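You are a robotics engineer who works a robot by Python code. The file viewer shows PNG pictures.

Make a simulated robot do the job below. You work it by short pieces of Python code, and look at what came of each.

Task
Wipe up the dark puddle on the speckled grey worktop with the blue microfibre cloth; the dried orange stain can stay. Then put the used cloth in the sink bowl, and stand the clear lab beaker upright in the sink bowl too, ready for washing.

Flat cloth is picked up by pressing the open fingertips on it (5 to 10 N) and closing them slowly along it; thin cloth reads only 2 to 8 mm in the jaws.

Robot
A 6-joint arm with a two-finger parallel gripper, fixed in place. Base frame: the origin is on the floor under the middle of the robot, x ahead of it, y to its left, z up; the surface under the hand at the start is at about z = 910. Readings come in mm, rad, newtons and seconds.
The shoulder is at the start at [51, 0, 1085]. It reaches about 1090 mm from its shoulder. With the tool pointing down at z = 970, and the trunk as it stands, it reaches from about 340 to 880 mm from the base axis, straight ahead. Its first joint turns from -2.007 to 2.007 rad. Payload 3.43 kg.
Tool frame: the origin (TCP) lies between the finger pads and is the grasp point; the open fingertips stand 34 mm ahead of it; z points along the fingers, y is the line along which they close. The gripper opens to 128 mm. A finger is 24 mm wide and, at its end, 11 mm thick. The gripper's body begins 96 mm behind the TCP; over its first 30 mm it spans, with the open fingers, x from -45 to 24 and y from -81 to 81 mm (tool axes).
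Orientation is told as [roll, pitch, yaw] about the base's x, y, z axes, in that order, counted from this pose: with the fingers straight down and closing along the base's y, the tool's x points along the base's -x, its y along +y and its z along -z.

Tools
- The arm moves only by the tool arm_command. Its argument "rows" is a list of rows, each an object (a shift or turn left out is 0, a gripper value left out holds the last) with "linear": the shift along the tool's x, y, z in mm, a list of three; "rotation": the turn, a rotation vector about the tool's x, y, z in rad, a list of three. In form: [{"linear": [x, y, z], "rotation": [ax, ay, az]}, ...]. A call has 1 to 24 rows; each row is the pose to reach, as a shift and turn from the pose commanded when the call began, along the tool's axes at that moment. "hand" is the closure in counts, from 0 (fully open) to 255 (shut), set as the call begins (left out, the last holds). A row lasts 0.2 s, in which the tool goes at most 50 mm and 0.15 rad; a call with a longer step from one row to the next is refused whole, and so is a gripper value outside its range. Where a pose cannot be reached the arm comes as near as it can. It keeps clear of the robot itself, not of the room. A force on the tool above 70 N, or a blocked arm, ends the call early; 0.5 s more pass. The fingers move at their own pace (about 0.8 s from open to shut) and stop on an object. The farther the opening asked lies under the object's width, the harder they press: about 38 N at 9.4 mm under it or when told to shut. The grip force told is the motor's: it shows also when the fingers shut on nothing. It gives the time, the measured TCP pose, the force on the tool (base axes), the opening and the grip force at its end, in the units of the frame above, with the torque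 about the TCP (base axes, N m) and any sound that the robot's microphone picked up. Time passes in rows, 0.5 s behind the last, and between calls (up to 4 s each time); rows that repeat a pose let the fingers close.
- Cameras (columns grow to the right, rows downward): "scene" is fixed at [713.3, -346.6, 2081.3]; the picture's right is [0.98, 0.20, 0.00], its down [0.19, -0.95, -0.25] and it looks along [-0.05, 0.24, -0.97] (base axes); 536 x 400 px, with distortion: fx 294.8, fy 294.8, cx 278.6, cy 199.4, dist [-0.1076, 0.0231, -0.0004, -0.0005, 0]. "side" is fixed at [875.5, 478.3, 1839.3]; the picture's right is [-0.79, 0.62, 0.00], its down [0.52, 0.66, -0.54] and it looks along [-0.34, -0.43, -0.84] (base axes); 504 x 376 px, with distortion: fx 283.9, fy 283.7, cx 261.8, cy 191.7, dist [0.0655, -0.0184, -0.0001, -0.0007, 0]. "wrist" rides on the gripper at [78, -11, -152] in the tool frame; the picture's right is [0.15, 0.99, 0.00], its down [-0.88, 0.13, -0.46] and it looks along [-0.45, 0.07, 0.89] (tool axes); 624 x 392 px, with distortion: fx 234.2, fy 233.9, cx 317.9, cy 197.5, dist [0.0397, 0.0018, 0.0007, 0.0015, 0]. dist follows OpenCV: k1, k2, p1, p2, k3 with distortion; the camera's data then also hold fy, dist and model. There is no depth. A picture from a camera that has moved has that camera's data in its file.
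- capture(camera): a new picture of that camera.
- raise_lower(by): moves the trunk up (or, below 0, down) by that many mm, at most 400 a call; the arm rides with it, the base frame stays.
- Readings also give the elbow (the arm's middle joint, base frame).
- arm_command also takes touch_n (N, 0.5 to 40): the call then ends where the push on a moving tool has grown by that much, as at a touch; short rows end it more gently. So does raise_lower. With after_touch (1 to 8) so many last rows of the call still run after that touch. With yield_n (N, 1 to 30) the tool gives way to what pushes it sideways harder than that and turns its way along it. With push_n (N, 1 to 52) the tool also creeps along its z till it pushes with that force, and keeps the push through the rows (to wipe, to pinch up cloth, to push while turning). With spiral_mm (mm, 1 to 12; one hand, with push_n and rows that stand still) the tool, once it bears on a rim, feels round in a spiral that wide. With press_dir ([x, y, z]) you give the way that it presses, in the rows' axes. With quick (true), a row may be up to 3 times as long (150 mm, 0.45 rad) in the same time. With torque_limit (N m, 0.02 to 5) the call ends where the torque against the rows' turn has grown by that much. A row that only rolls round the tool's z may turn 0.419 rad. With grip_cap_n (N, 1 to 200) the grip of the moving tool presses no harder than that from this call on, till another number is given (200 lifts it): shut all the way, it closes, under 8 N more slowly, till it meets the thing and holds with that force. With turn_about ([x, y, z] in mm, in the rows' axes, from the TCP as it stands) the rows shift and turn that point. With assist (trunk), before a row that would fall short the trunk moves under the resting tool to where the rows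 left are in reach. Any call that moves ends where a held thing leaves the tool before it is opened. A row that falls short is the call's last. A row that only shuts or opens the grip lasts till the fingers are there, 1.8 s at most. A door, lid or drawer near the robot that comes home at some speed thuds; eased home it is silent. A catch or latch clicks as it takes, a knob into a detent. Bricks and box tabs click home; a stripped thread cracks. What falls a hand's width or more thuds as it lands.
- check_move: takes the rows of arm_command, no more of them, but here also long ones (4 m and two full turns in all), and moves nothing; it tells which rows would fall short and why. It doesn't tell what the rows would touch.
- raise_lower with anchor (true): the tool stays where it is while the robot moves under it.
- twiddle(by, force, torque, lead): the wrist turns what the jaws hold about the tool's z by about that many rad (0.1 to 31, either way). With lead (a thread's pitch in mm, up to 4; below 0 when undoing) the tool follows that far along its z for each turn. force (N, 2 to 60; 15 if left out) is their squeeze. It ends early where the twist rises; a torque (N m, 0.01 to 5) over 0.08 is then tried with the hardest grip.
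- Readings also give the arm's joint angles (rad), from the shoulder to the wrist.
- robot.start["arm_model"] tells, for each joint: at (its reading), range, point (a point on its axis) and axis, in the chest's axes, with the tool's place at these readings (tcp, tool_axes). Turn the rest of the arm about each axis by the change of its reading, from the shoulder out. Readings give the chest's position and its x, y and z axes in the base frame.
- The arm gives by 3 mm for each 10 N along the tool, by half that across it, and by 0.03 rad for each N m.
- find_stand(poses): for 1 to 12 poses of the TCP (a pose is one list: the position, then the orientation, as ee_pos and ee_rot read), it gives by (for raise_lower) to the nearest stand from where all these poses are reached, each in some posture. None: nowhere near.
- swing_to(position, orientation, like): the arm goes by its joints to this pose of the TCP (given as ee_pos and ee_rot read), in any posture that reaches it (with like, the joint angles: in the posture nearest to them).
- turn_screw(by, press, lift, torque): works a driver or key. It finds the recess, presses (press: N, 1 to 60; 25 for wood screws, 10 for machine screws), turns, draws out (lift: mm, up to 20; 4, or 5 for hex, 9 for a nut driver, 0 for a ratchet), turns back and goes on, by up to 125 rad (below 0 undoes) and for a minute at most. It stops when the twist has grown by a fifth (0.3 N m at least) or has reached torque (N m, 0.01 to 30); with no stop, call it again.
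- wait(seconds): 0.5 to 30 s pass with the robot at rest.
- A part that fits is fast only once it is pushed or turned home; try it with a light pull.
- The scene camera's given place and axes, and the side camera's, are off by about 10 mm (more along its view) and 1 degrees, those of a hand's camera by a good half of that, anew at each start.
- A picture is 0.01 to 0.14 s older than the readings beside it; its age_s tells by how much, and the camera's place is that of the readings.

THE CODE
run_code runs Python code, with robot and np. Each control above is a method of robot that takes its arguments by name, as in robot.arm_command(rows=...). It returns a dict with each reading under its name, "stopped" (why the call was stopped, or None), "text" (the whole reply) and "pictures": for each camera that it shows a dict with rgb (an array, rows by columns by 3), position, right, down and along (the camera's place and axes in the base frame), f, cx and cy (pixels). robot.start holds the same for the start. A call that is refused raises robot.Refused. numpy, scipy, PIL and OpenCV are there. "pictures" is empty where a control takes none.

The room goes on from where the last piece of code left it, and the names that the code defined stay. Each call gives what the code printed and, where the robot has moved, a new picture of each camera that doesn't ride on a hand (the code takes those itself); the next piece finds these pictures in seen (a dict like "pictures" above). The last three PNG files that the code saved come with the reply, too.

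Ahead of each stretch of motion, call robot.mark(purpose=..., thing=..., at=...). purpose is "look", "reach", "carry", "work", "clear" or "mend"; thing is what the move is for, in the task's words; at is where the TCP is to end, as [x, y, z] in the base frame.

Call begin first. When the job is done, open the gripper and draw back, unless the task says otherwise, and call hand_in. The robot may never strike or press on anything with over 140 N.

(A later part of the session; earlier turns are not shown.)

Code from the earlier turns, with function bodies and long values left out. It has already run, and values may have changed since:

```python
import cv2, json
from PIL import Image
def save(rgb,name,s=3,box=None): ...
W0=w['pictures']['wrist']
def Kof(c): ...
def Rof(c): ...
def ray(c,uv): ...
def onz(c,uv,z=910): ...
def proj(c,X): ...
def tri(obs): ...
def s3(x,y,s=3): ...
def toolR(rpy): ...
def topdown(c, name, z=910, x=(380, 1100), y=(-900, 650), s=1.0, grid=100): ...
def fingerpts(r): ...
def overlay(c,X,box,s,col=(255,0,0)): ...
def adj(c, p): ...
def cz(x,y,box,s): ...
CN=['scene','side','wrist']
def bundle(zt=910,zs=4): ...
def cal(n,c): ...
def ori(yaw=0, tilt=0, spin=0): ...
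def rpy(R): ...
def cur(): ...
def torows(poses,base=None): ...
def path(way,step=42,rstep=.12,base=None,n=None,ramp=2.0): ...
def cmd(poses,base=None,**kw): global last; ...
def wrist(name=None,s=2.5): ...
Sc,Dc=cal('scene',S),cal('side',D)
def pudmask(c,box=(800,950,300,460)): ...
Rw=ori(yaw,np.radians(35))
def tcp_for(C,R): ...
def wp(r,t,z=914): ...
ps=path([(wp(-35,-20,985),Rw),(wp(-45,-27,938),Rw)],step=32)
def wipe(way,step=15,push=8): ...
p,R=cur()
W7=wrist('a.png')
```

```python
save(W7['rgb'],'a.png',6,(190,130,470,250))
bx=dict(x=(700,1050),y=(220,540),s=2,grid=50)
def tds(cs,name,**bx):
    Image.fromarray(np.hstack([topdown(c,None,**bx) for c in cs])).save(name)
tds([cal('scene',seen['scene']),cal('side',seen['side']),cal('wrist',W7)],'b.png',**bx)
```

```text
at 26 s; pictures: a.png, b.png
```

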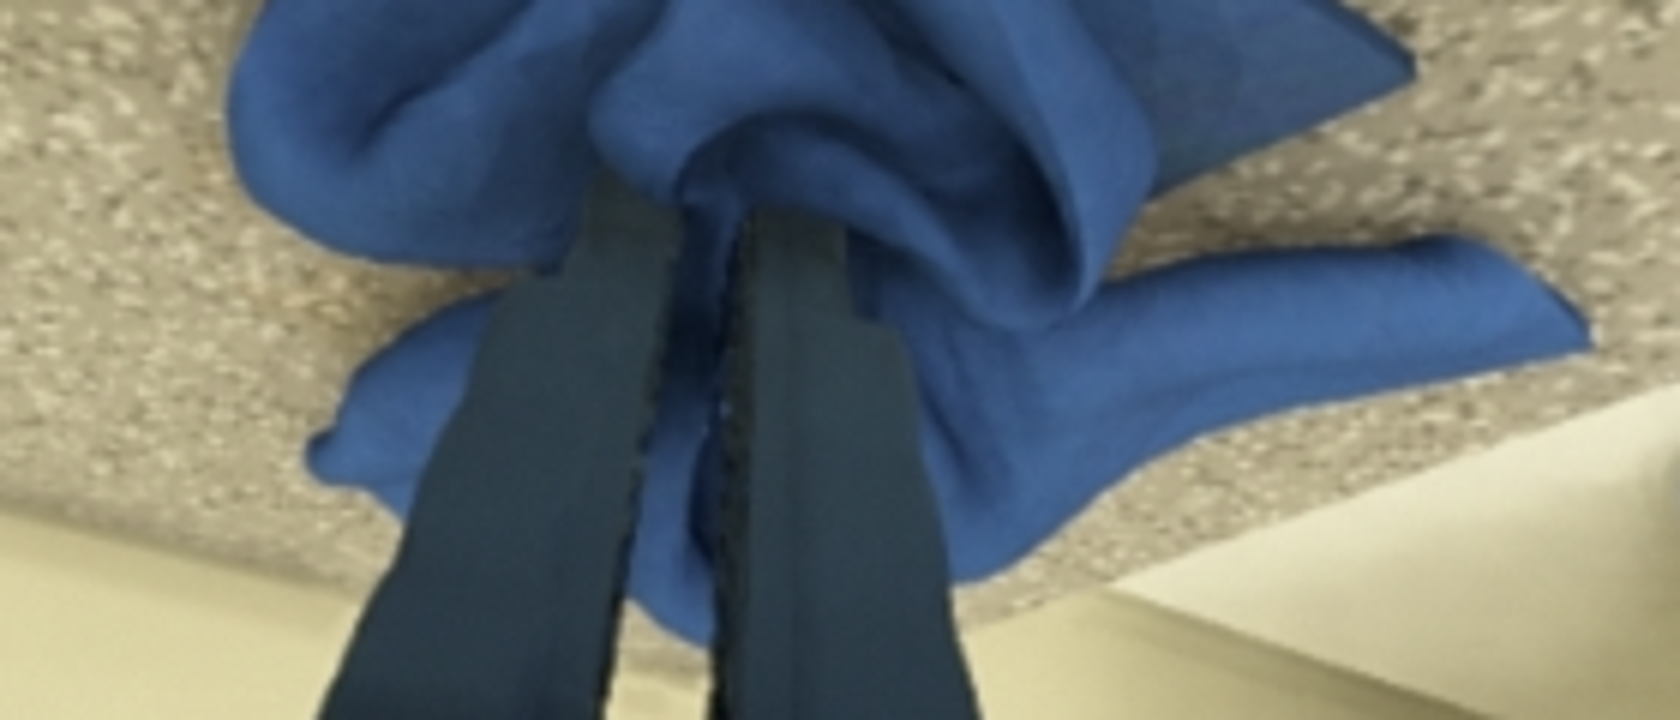

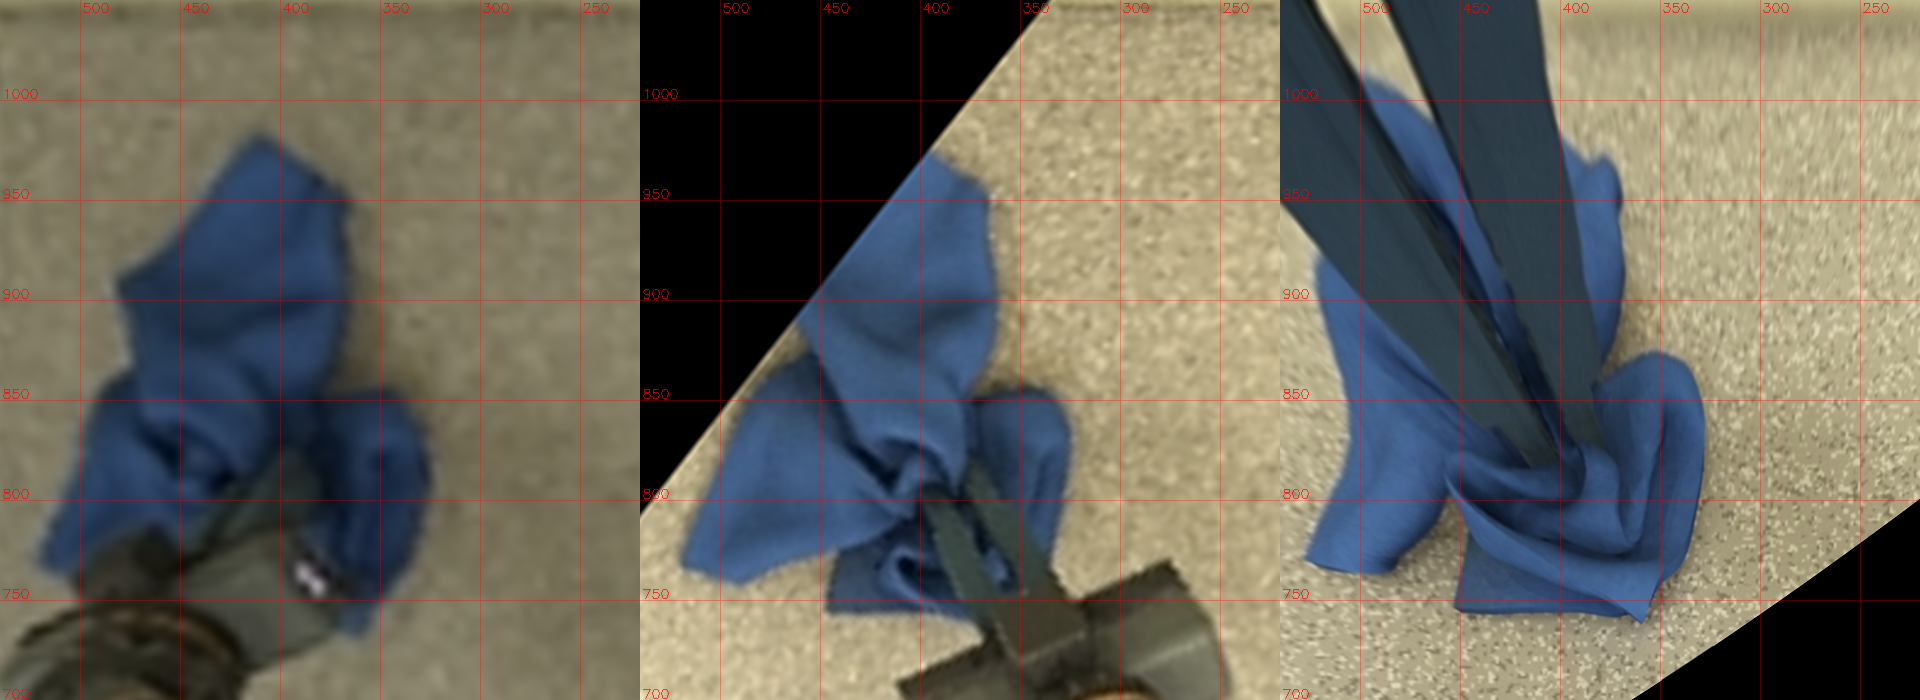

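```python
robot.mark(purpose='work',thing='dark puddle',at=[float(v) for v in wp(-60,-10,922)])
r=wipe([(-45,22),(48,20),(62,10),(48,0),(-45,0),(-60,-10)],step=13,push=10)
W8=wrist('a.png'); s8=robot.capture(camera='scene')['pictures']['scene']
robot.mark(purpose='work',thing='dark puddle',at=[float(v) for v in wp(-70,-40,922)])
r=wipe([(-45,-19),(50,-19),(64,-29),(50,-39),(-70,-40)],step=13,push=10)
p,R=cur(); print('contact',p+R@np.array([12,0,34]))
W9=wrist('b.png')
def cap(n): return robot.capture(camera=n)['pictures'][n]
s9,d9=cap('scene'),cap('side')
tds([cal('scene',s9),cal('side',d9),cal('wrist',W9)],'c.png',**bx)
```

```text
22
time_s: 30.5
ee_pos: [810.7, 341.6, 956.1]
ee_rot: [0.006, -0.618, 0.43]
force: [2.6, 3.2, 11.0]
wrist_torque: [0.16, -0.16, -0.17]
opening: 8.3
grasp_force: 36.6
joint angles: [-0.417, 0.757, 0.0, 1.412, 0.035, 0.354, -0.044]
elbow: [343.0, 130.3, 1361.8]
joints allow a turn about the tool's z of: [2.967, -2.967]
trunk travel left (down, up): [-600.0, 190.0]
chest position: [50.3, -0.4, 1085.7]
chest axes: [[1.0, 0.0004, 0.0002], [-0.0004, 1.0, -0.0001], [-0.0002, 0.0001, 1.0]]
22
time_s: 35.3
ee_pos: [815.5, 306.9, 955.0]
ee_rot: [-0.006, -0.602, 0.43]
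force: [3.3, 1.6, 8.6]
wrist_torque: [0.06, -0.18, -0.17]
opening: 8.3
grasp_force: 36.7
joint angles: [-0.374, 0.74, 0.0, 1.436, 0.068, 0.361, -0.11]
elbow: [342.1, 116.5, 1368.5]
joints allow a turn about the tool's z of: [3.142, -2.793]
trunk travel left (down, up): [-600.0, 190.0]
chest position: [50.4, -0.5, 1085.7]
chest axes: [[1.0, -0.0001, 0.0002], [0.0001, 1.0, 0.0], [-0.0002, 0.0, 1.0]]
contact [824.1 310.6 920.2]
at 35 s; pictures: scene, side, a.png, b.png, c.png
```

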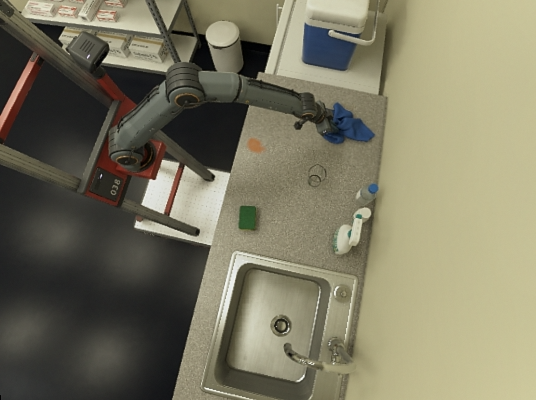

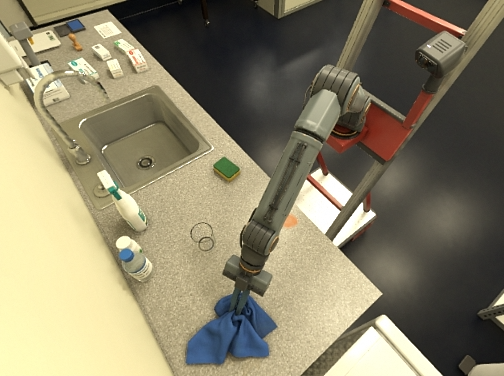

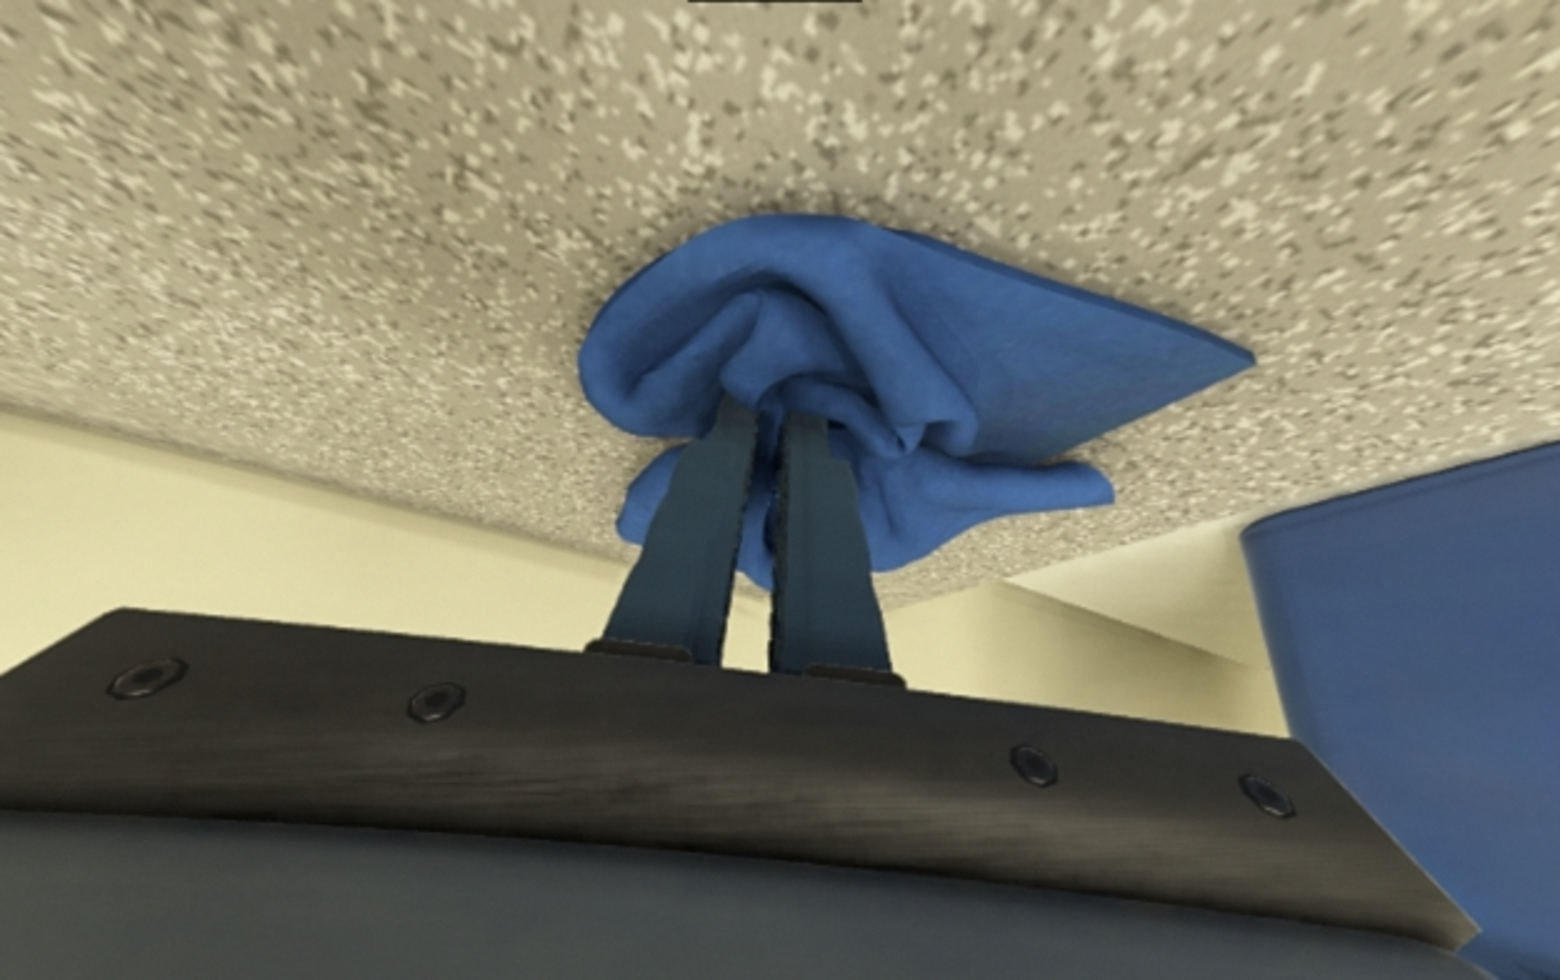

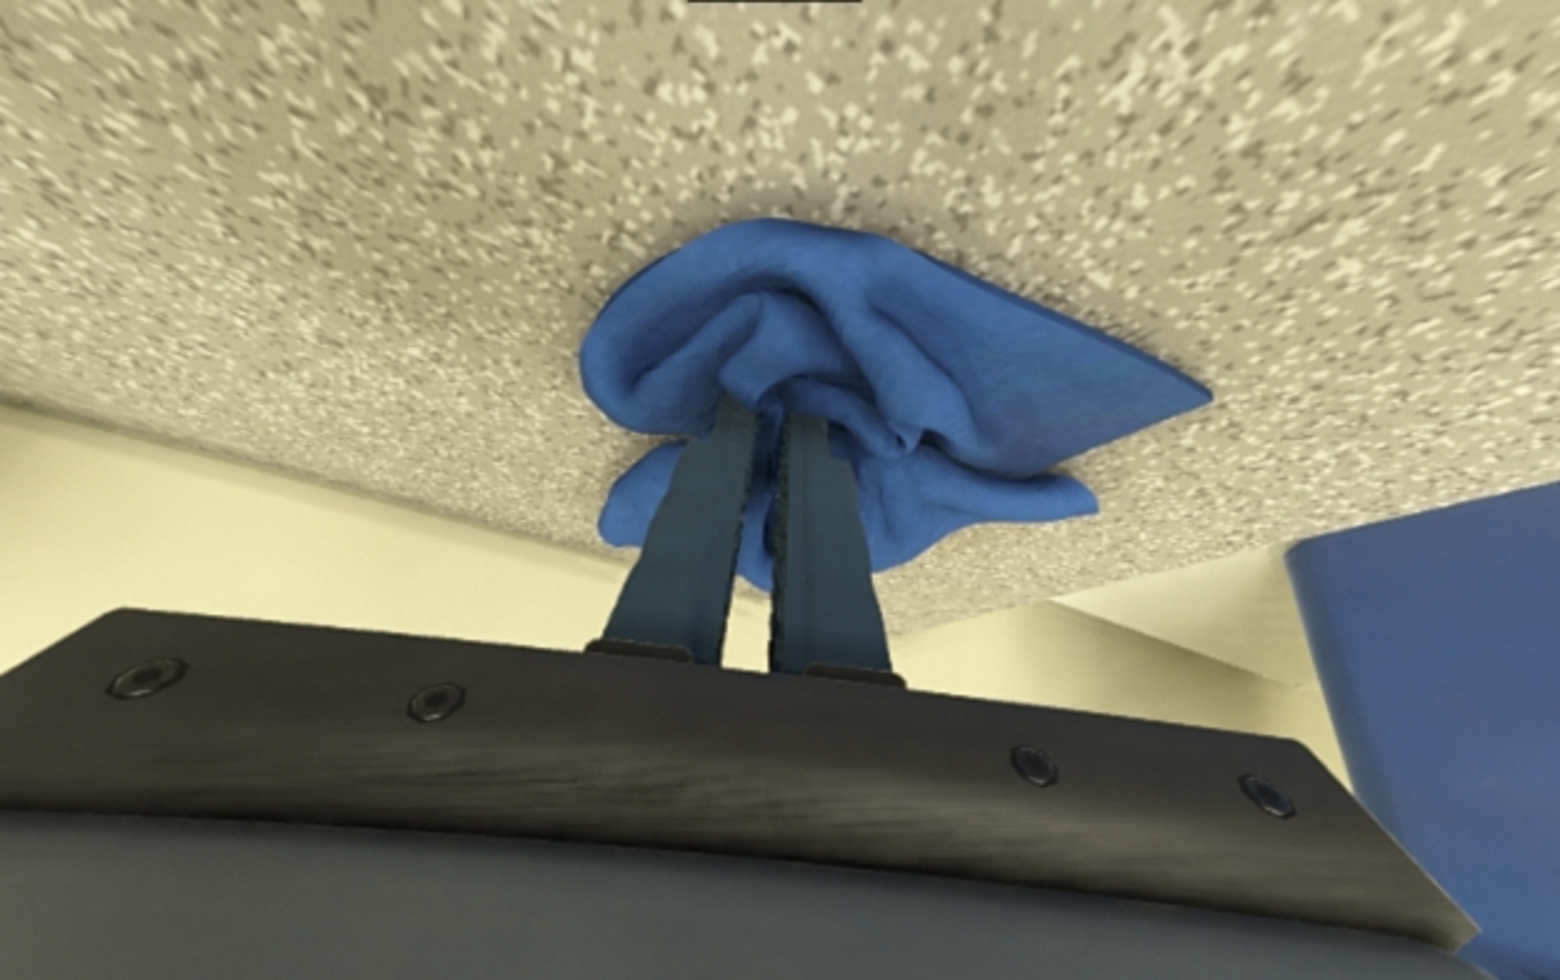

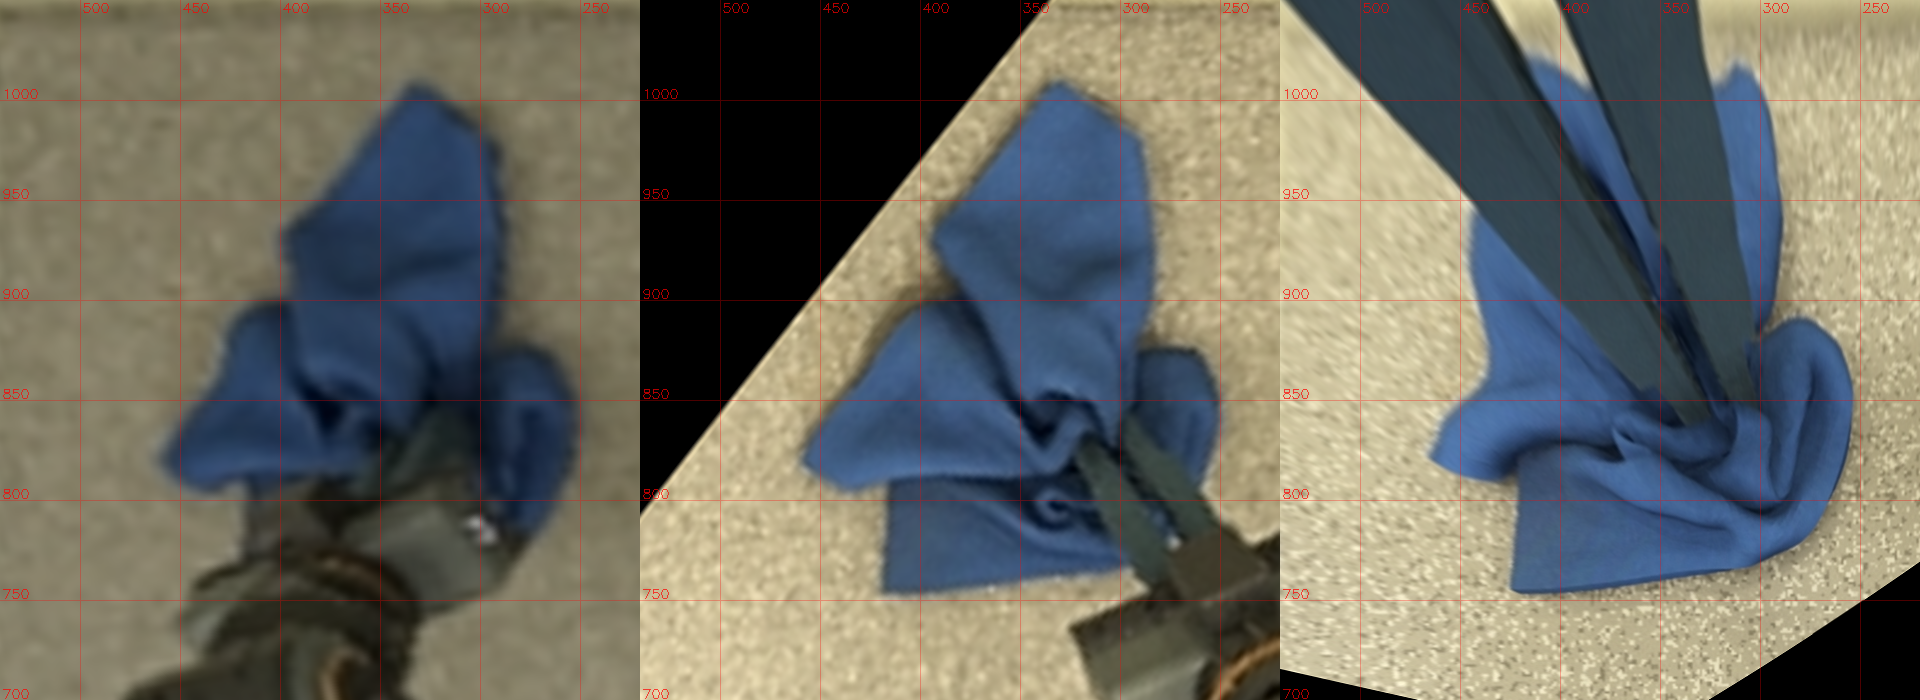

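```python
Rt0=toolR(robot.start['ee_rot']); pt0=np.array(robot.start['ee_pos'])
def wcam(p,R):
    c=dict(cal('wrist',W0)); M=R@Rt0.T
    c['position']=np.array(p)+M@(c['position']-pt0)
    for k in('right','down','along'): c[k]=M@c[k]
    return c
pA=np.array([680,205,1165.]); RA=ori(.20,np.radians(20))
print(proj(wcam(pA,RA),[[870,379,910],[830,340,910],[920,400,910],[782,66,1003]]))
robot.mark(purpose='carry',thing='used cloth',at=[float(v) for v in pA])
ps=path([((800,305,1040),ori(.42,np.radians(33))),((750,275,1130),ori(.34,np.radians(27))),(pA,RA)],step=38)
r=cmd(ps)
W10=wrist('a.png')
s10,d10=cap('scene'),cap('side')
tds([cal('scene',s10),cal('side',d10),cal('wrist',W10)],'c.png',**{**bx,'grid':0})
```

```text
[[367.1 184.2]
 [359.1 165.5]
 [364.8 201.1]
 [192.2 123.9]]
time_s: 37.7
ee_pos: [679.2, 205.5, 1160.0]
ee_rot: [0.001, -0.344, 0.211]
force: [-0.7, -0.2, -0.4]
wrist_torque: [-0.01, -0.01, 0.14]
opening: 8.3
grasp_force: 36.9
joint angles: [-0.33, 0.297, 0.0, 1.555, -0.047, 0.948, 0.14]
elbow: [205.2, 54.4, 1476.5]
joints allow a turn about the tool's z of: [2.793, -3.142]
trunk travel left (down, up): [-600.0, 190.0]
chest position: [50.5, -0.4, 1085.6]
chest axes: [[1.0, 0.0, 0.0001], [0.0, 1.0, -0.0001], [-0.0001, 0.0001, 1.0]]
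at 39 s; pictures: scene, side, a.png, c.png
```

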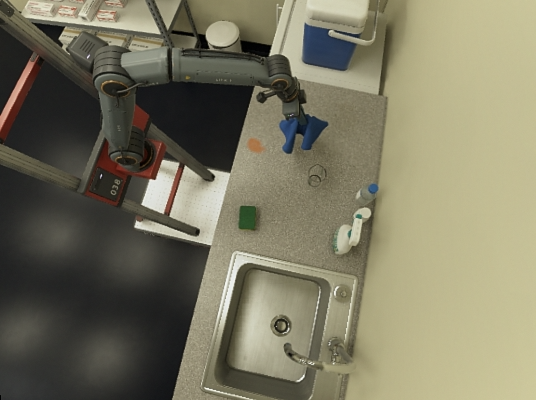

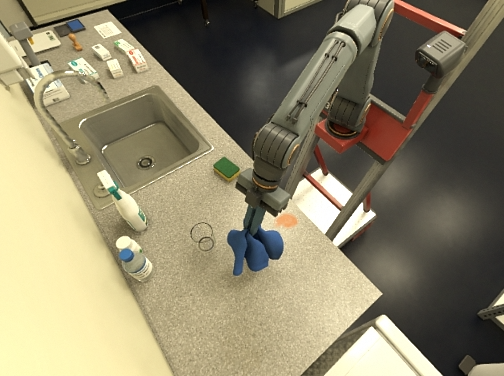

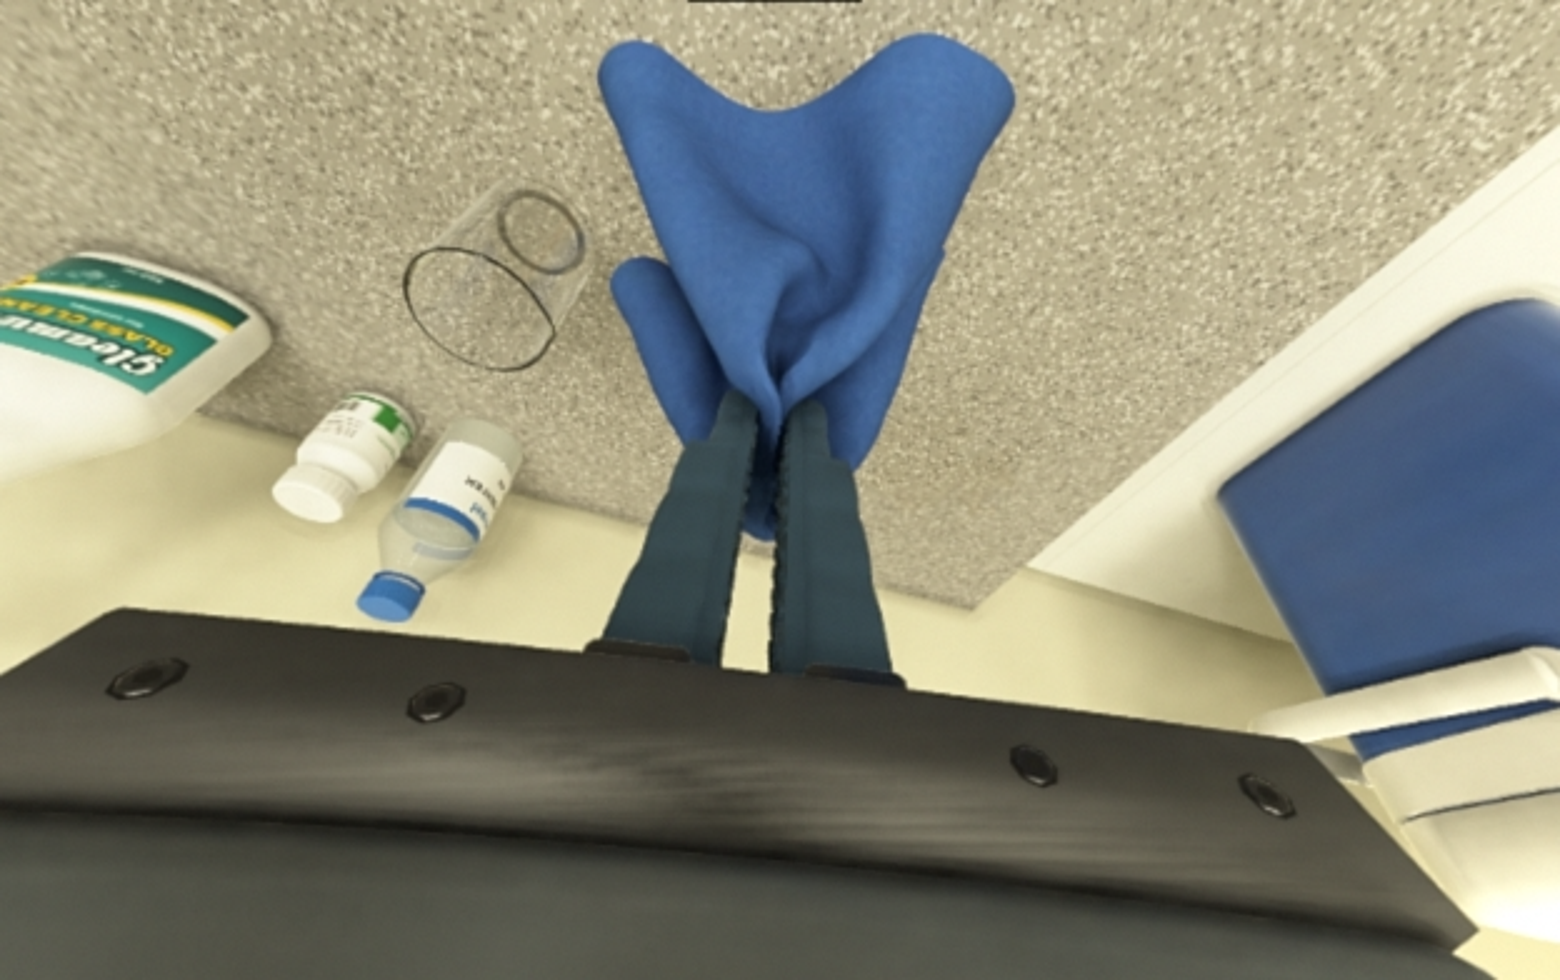

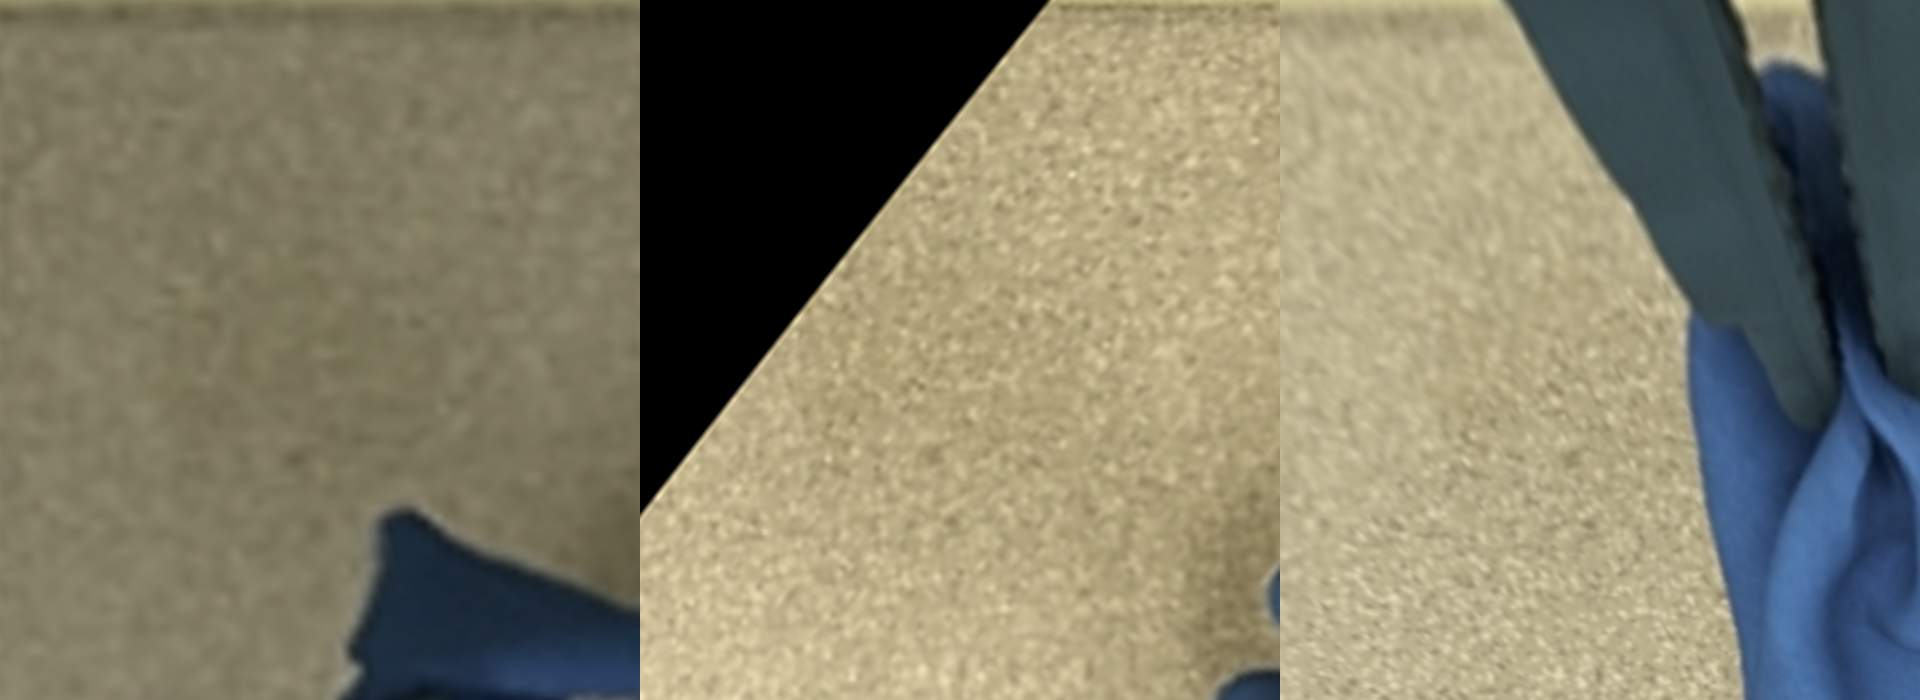

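```python
def avg(n,k=8):
    cs=[cap(n) for _ in range(k)]; c=dict(cs[0]); c['rgb']=np.mean([x['rgb'].astype(np.float32) for x in cs],0).astype(np.float32); return cal(n,c)
def chroma(c,sig=6,**b):
    im=topdown(c,None,**{**b,'grid':0}).astype(np.float32)
    im=cv2.GaussianBlur(im,(0,0),sig*b.get('s',1))
    return np.log((im[...,0]+1)/(im[...,2]+1))
def showch(chs,name,b,lo=-.03,hi=.12):
    out=[]
    for ch in chs:
        x,y,s=b['x'],b['y'],b['s']
        ch=ch-np.median(ch[ch>.05])
        im=cv2.applyColorMap(np.clip((ch-lo)/(hi-lo)*255,0,255).astype(np.uint8),cv2.COLORMAP_VIRIDIS)[...,::-1].copy()
        for gx in range(int(np.ceil(x[0]/50))*50,x[1],50):
            r=int((x[1]-gx)*s); cv2.line(im,(0,r),(12,r),(255,0,0),1); cv2.putText(im,str(gx),(14,r+4),0,.45,(255,255,255),1)
        for gy in range(int(np.ceil(y[0]/50))*50,y[1],50):
            r=int((y[1]-gy)*s); cv2.line(im,(r,0),(r,12),(255,0,0),1); cv2.putText(im,str(gy),(r-12,26),0,.45,(255,255,255),1)
        out.append(im)
    Image.fromarray(np.hstack(out)).save(name)
A10=[avg(n) for n in CN]
ch=[chroma(c,**bx) for c in A10]
showch(ch,'a.png',bx)
ch0=[chroma(c,**bx) for c in (Sc,Dc)]+[chroma(cal('wrist',W7),**bx)]
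showch(ch0,'b.png',bx)
for c in ch+ch0:
    f=lambda x,y:c[int((1050-x)*2),int((540-y)*2)]
    print([round(float(f(*q)),3) for q in [(870,380),(880,360),(850,440),(890,410),(980,350),(760,450),(870,290)]])
save(W10['rgb'],'c.png',7,(320,120,480,260))
```

```text
[0.291, 0.299, 0.301, 0.292, 0.274, 0.263, 0.284]
[0.349, 0.356, 0.36, 0.356, 0.336, 0.319, 0.337]
[0.286, 0.296, 0.3, 0.293, -0.328, 0.267, -0.375]
[1.566, 1.103, 0.269, 0.412, 0.273, 0.193, 0.271]
[1.858, 1.185, 0.325, 0.538, 0.336, 0.255, 0.327]
[-0.272, 0.242, -0.437, -0.447, 0.274, -0.121, 0.27]
at 43 s; pictures: a.png, b.png, c.png
```

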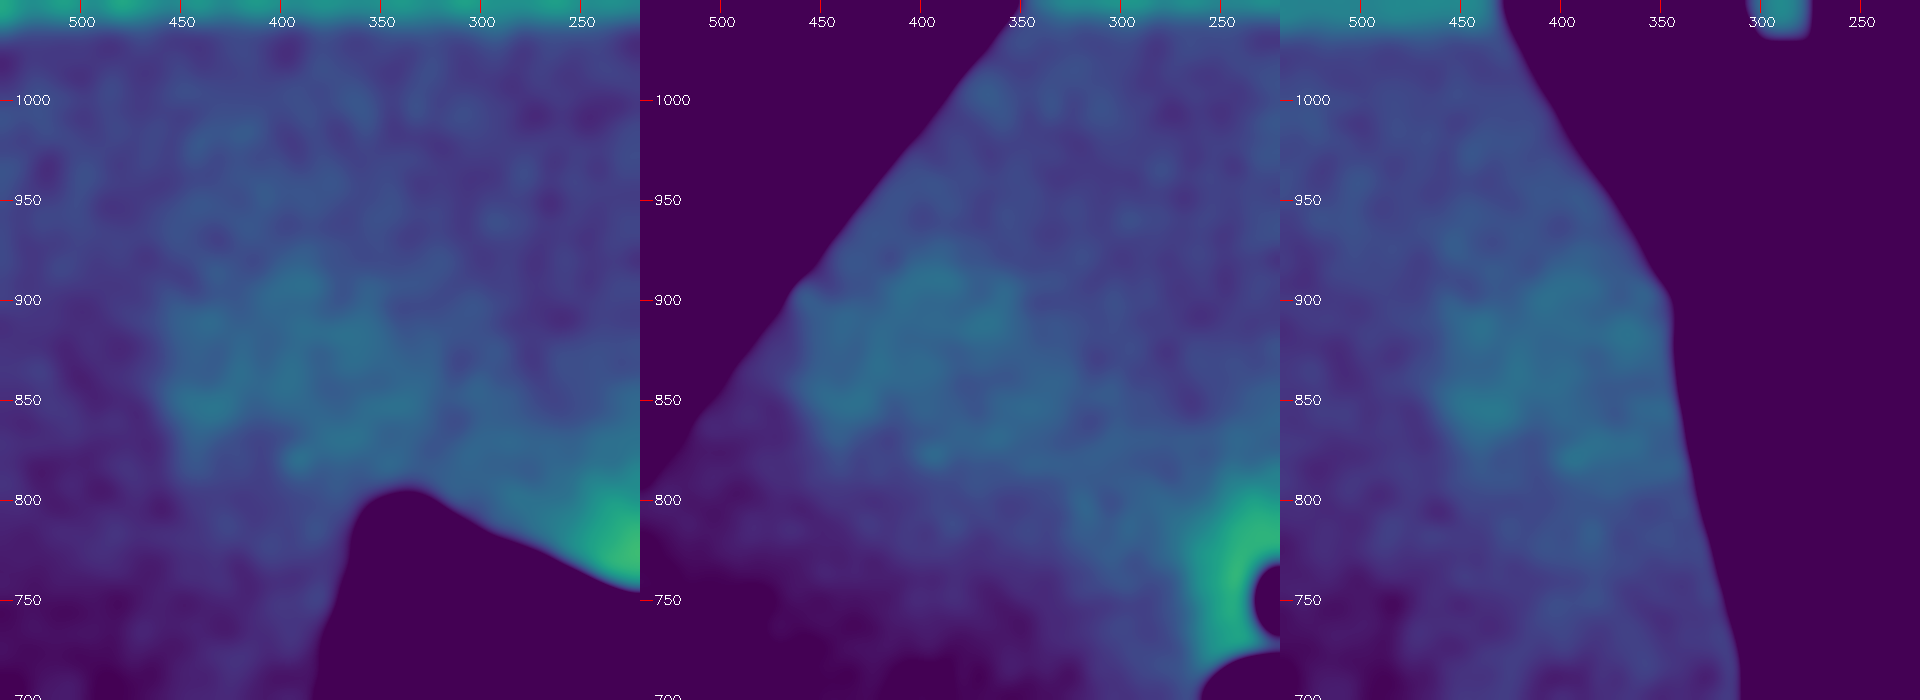

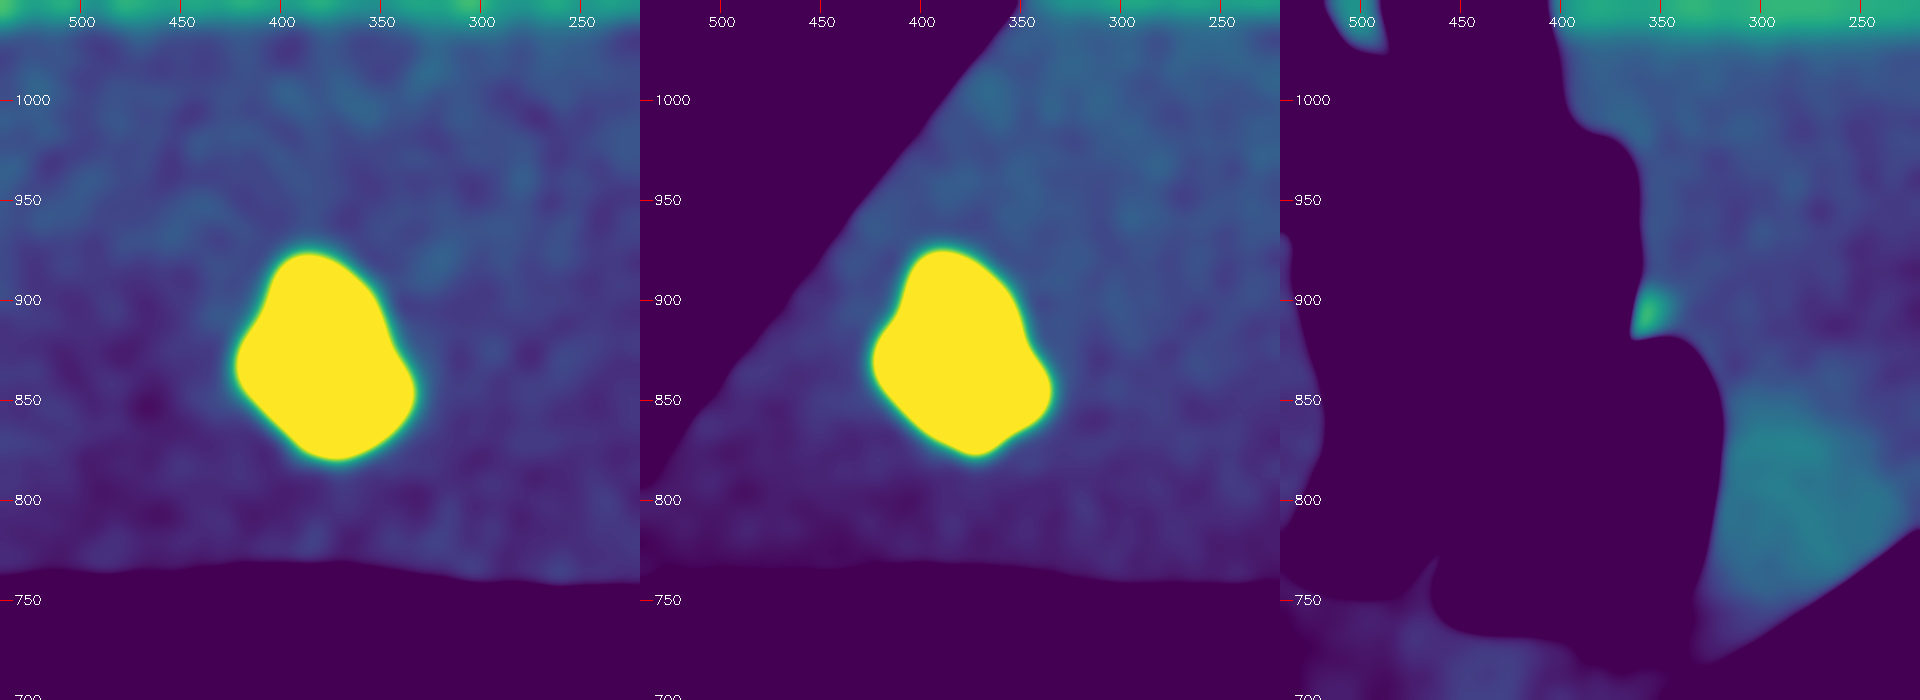

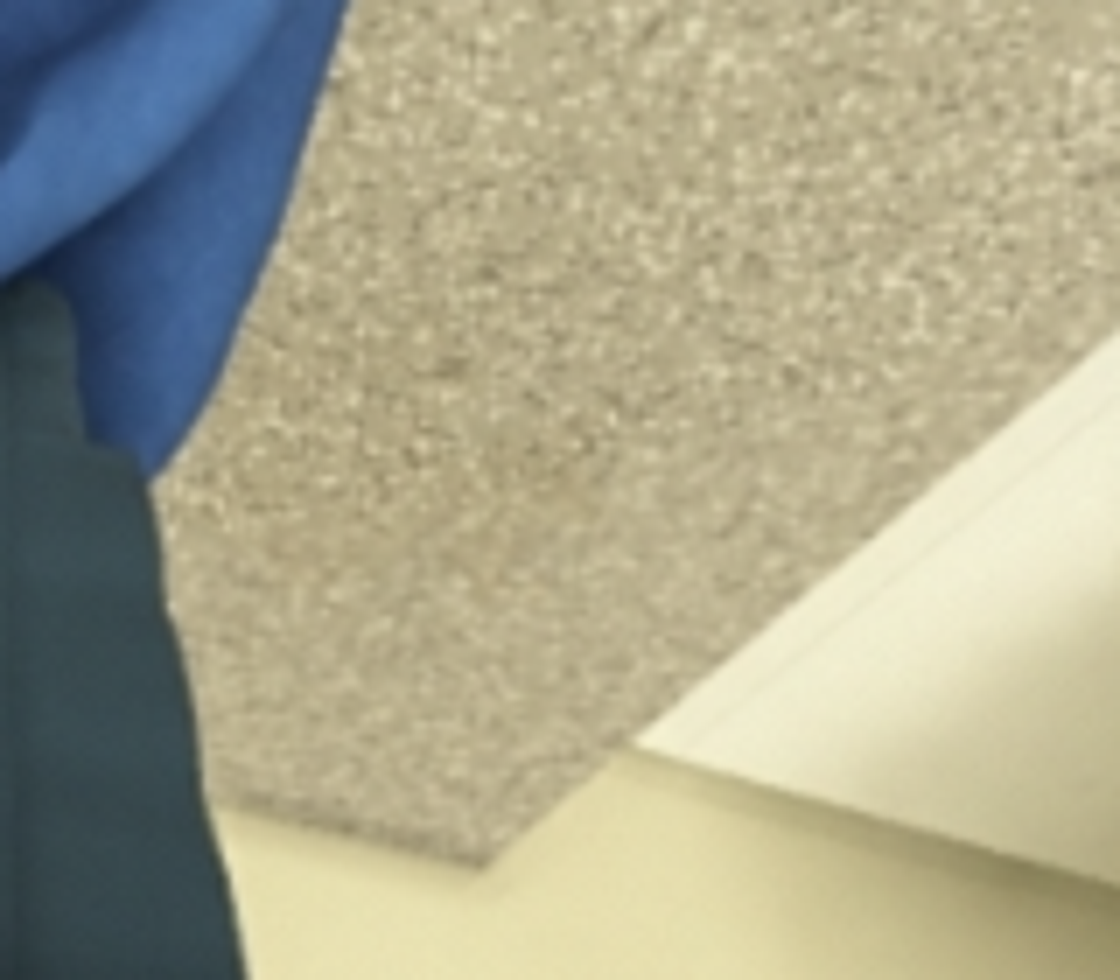

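```python
def diffmap(A,name):
    out=[]
    for c,c0 in zip(A[:2],(Sc,Dc)):
        a=chroma(c,sig=5,**bx); b=chroma(c0,sig=5,**bx)
        pm=cv2.dilate(((b>0.40)|(b<0.2)).astype(np.uint8),np.ones((21,21),np.uint8))
        wgt=(1-pm).astype(np.float32)
        fill=cv2.GaussianBlur(b*wgt,(0,0),50)/(cv2.GaussianBlur(wgt,(0,0),50)+1e-6)
        bb=np.where(pm>0,fill,b); d=a-bb
        ref=np.median(d[40:160,330:600]); d=d-ref
        reg=d[int((1050-950)*2):int((1050-812)*2),int((540-(470 if c0 is Sc else 420))*2):int((540-300)*2)]
        print('ref',ref,'integral',reg.sum()/4,'max',reg.max(),'orig',np.clip(b-fill,0,9)[200:500,200:450].sum()/4)
        out.append(d+1)
    showch(out,name,bx,lo=-.015,hi=.05)
diffmap(A10,'a.png')
for c in (Sc,Dc):
    im=topdown(c,None,**{**bx,'grid':0}); print(im[350:370,310:330].mean((0,1)),im[350:370,450:470].mean((0,1)))
for c in A10[:2]:
    im=topdown(c,None,**{**bx,'grid':0}); print(im[330:390,290:350].mean((0,1)),im[230:290,450:510].mean((0,1)))
```

```text
ref -0.0026176125 integral 452.12036 max 0.047049955 orig 5154.879
ref -0.002703786 integral 353.44684 max 0.05024579 orig 5426.2207
[60.2 32.9 11.5] [139.9 133.9 108.4]
[91.9 49.4 13.2] [204.2 189.2 149.5]
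[122.4 116.1  90.8] [128.9 122.7  97.9]
[178.6 164.6 125.5] [186.3 172.3 133.2]
at 43 s; pictures: a.png
```

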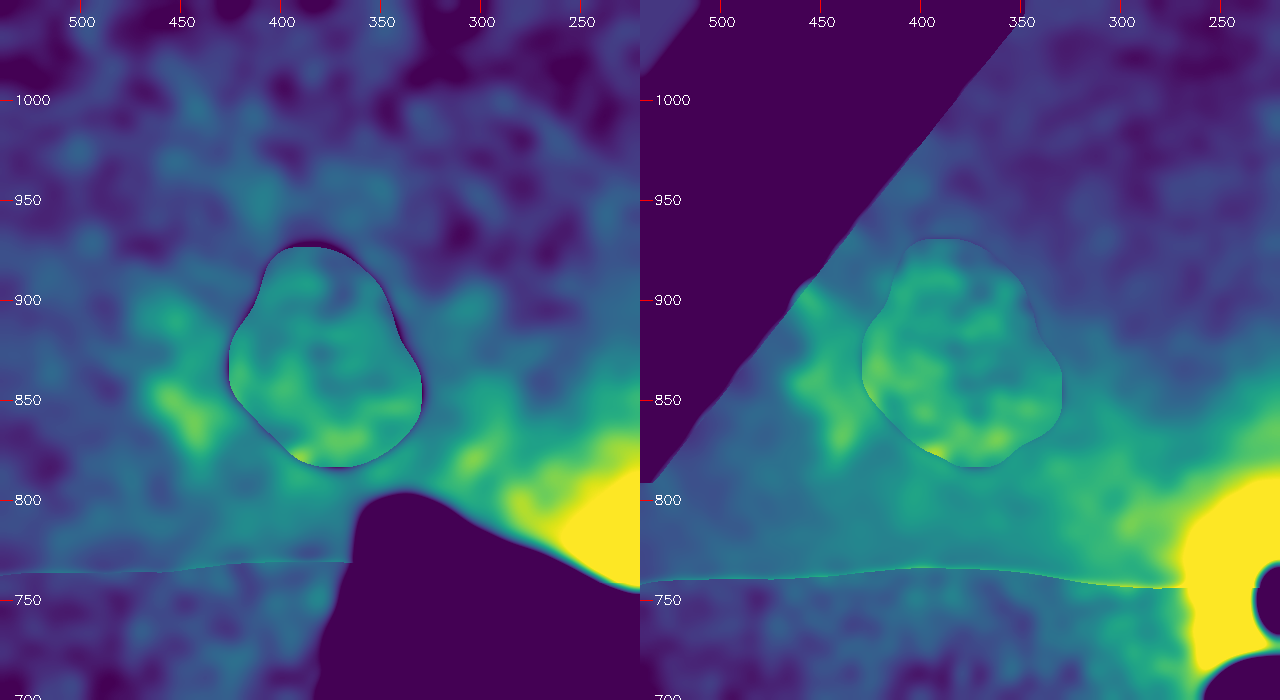

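```python
robot.mark(purpose='work',thing='dark puddle',at=[float(v) for v in wp(-18,72,922)])
ps=path([(wp(-70,-30,1115),ori(.38,np.radians(30))),(wp(-22,35,1045),Rw),(wp(-18,66,975),Rw),(wp(-18,72,942),Rw)],step=36)
r=cmd(ps)
r=cmd([(wp(-18,72,942-4*i),Rw) for i in range(1,9)],touch_n=5)
p,R=cur(); print('contact',p+R@np.array([12,0,34]))
W11=wrist('a.png')
tds([cal('scene',cap('scene')),cal('side',cap('side')),cal('wrist',W11)],'c.png',**{**bx,'y':(260,580)})
```

```text
time_s: 46.0
ee_pos: [818.0, 432.2, 977.4]
ee_rot: [-0.002, -0.611, 0.415]
force: [0.6, 0.2, 0.9]
wrist_torque: [-0.02, 0.02, -0.17]
opening: 8.3
grasp_force: 37.1
joint angles: [-0.532, 0.848, 0.0, 1.18, -0.14, 0.508, 0.218]
elbow: [344.1, 173.7, 1332.0]
joints allow a turn about the tool's z of: [2.793, -3.142]
trunk travel left (down, up): [-600.0, 190.0]
chest position: [50.5, -0.4, 1085.7]
chest axes: [[1.0, 0.0, 0.0], [0.0, 1.0, -0.0001], [0.0, 0.0001, 1.0]]
time_s: 47.8
ee_pos: [815.4, 432.4, 963.4]
ee_rot: [0.0, -0.62, 0.431]
force: [0.4, 0.6, 3.5]
wrist_torque: [0.02, 0.0, -0.13]
opening: 8.3
grasp_force: 36.8
joint angles: [-0.531, 0.852, 0.0, 1.213, -0.131, 0.463, 0.199]
elbow: [348.1, 173.2, 1330.0]
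joints allow a turn about the tool's z of: [2.793, -3.142]
trunk travel left (down, up): [-600.0, 190.0]
chest position: [50.5, -0.5, 1085.6]
chest axes: [[1.0, 0.0, 0.0], [0.0, 1.0, 0.0], [0.0, 0.0, 1.0]]
stopped in row 6: the force on the tool changed by as much as was asked; the commanded pose now lies on the row's line, as far along as the tool got
contact [824.5 436.6 928.8]
at 48 s; pictures: scene, side, a.png, c.png
```

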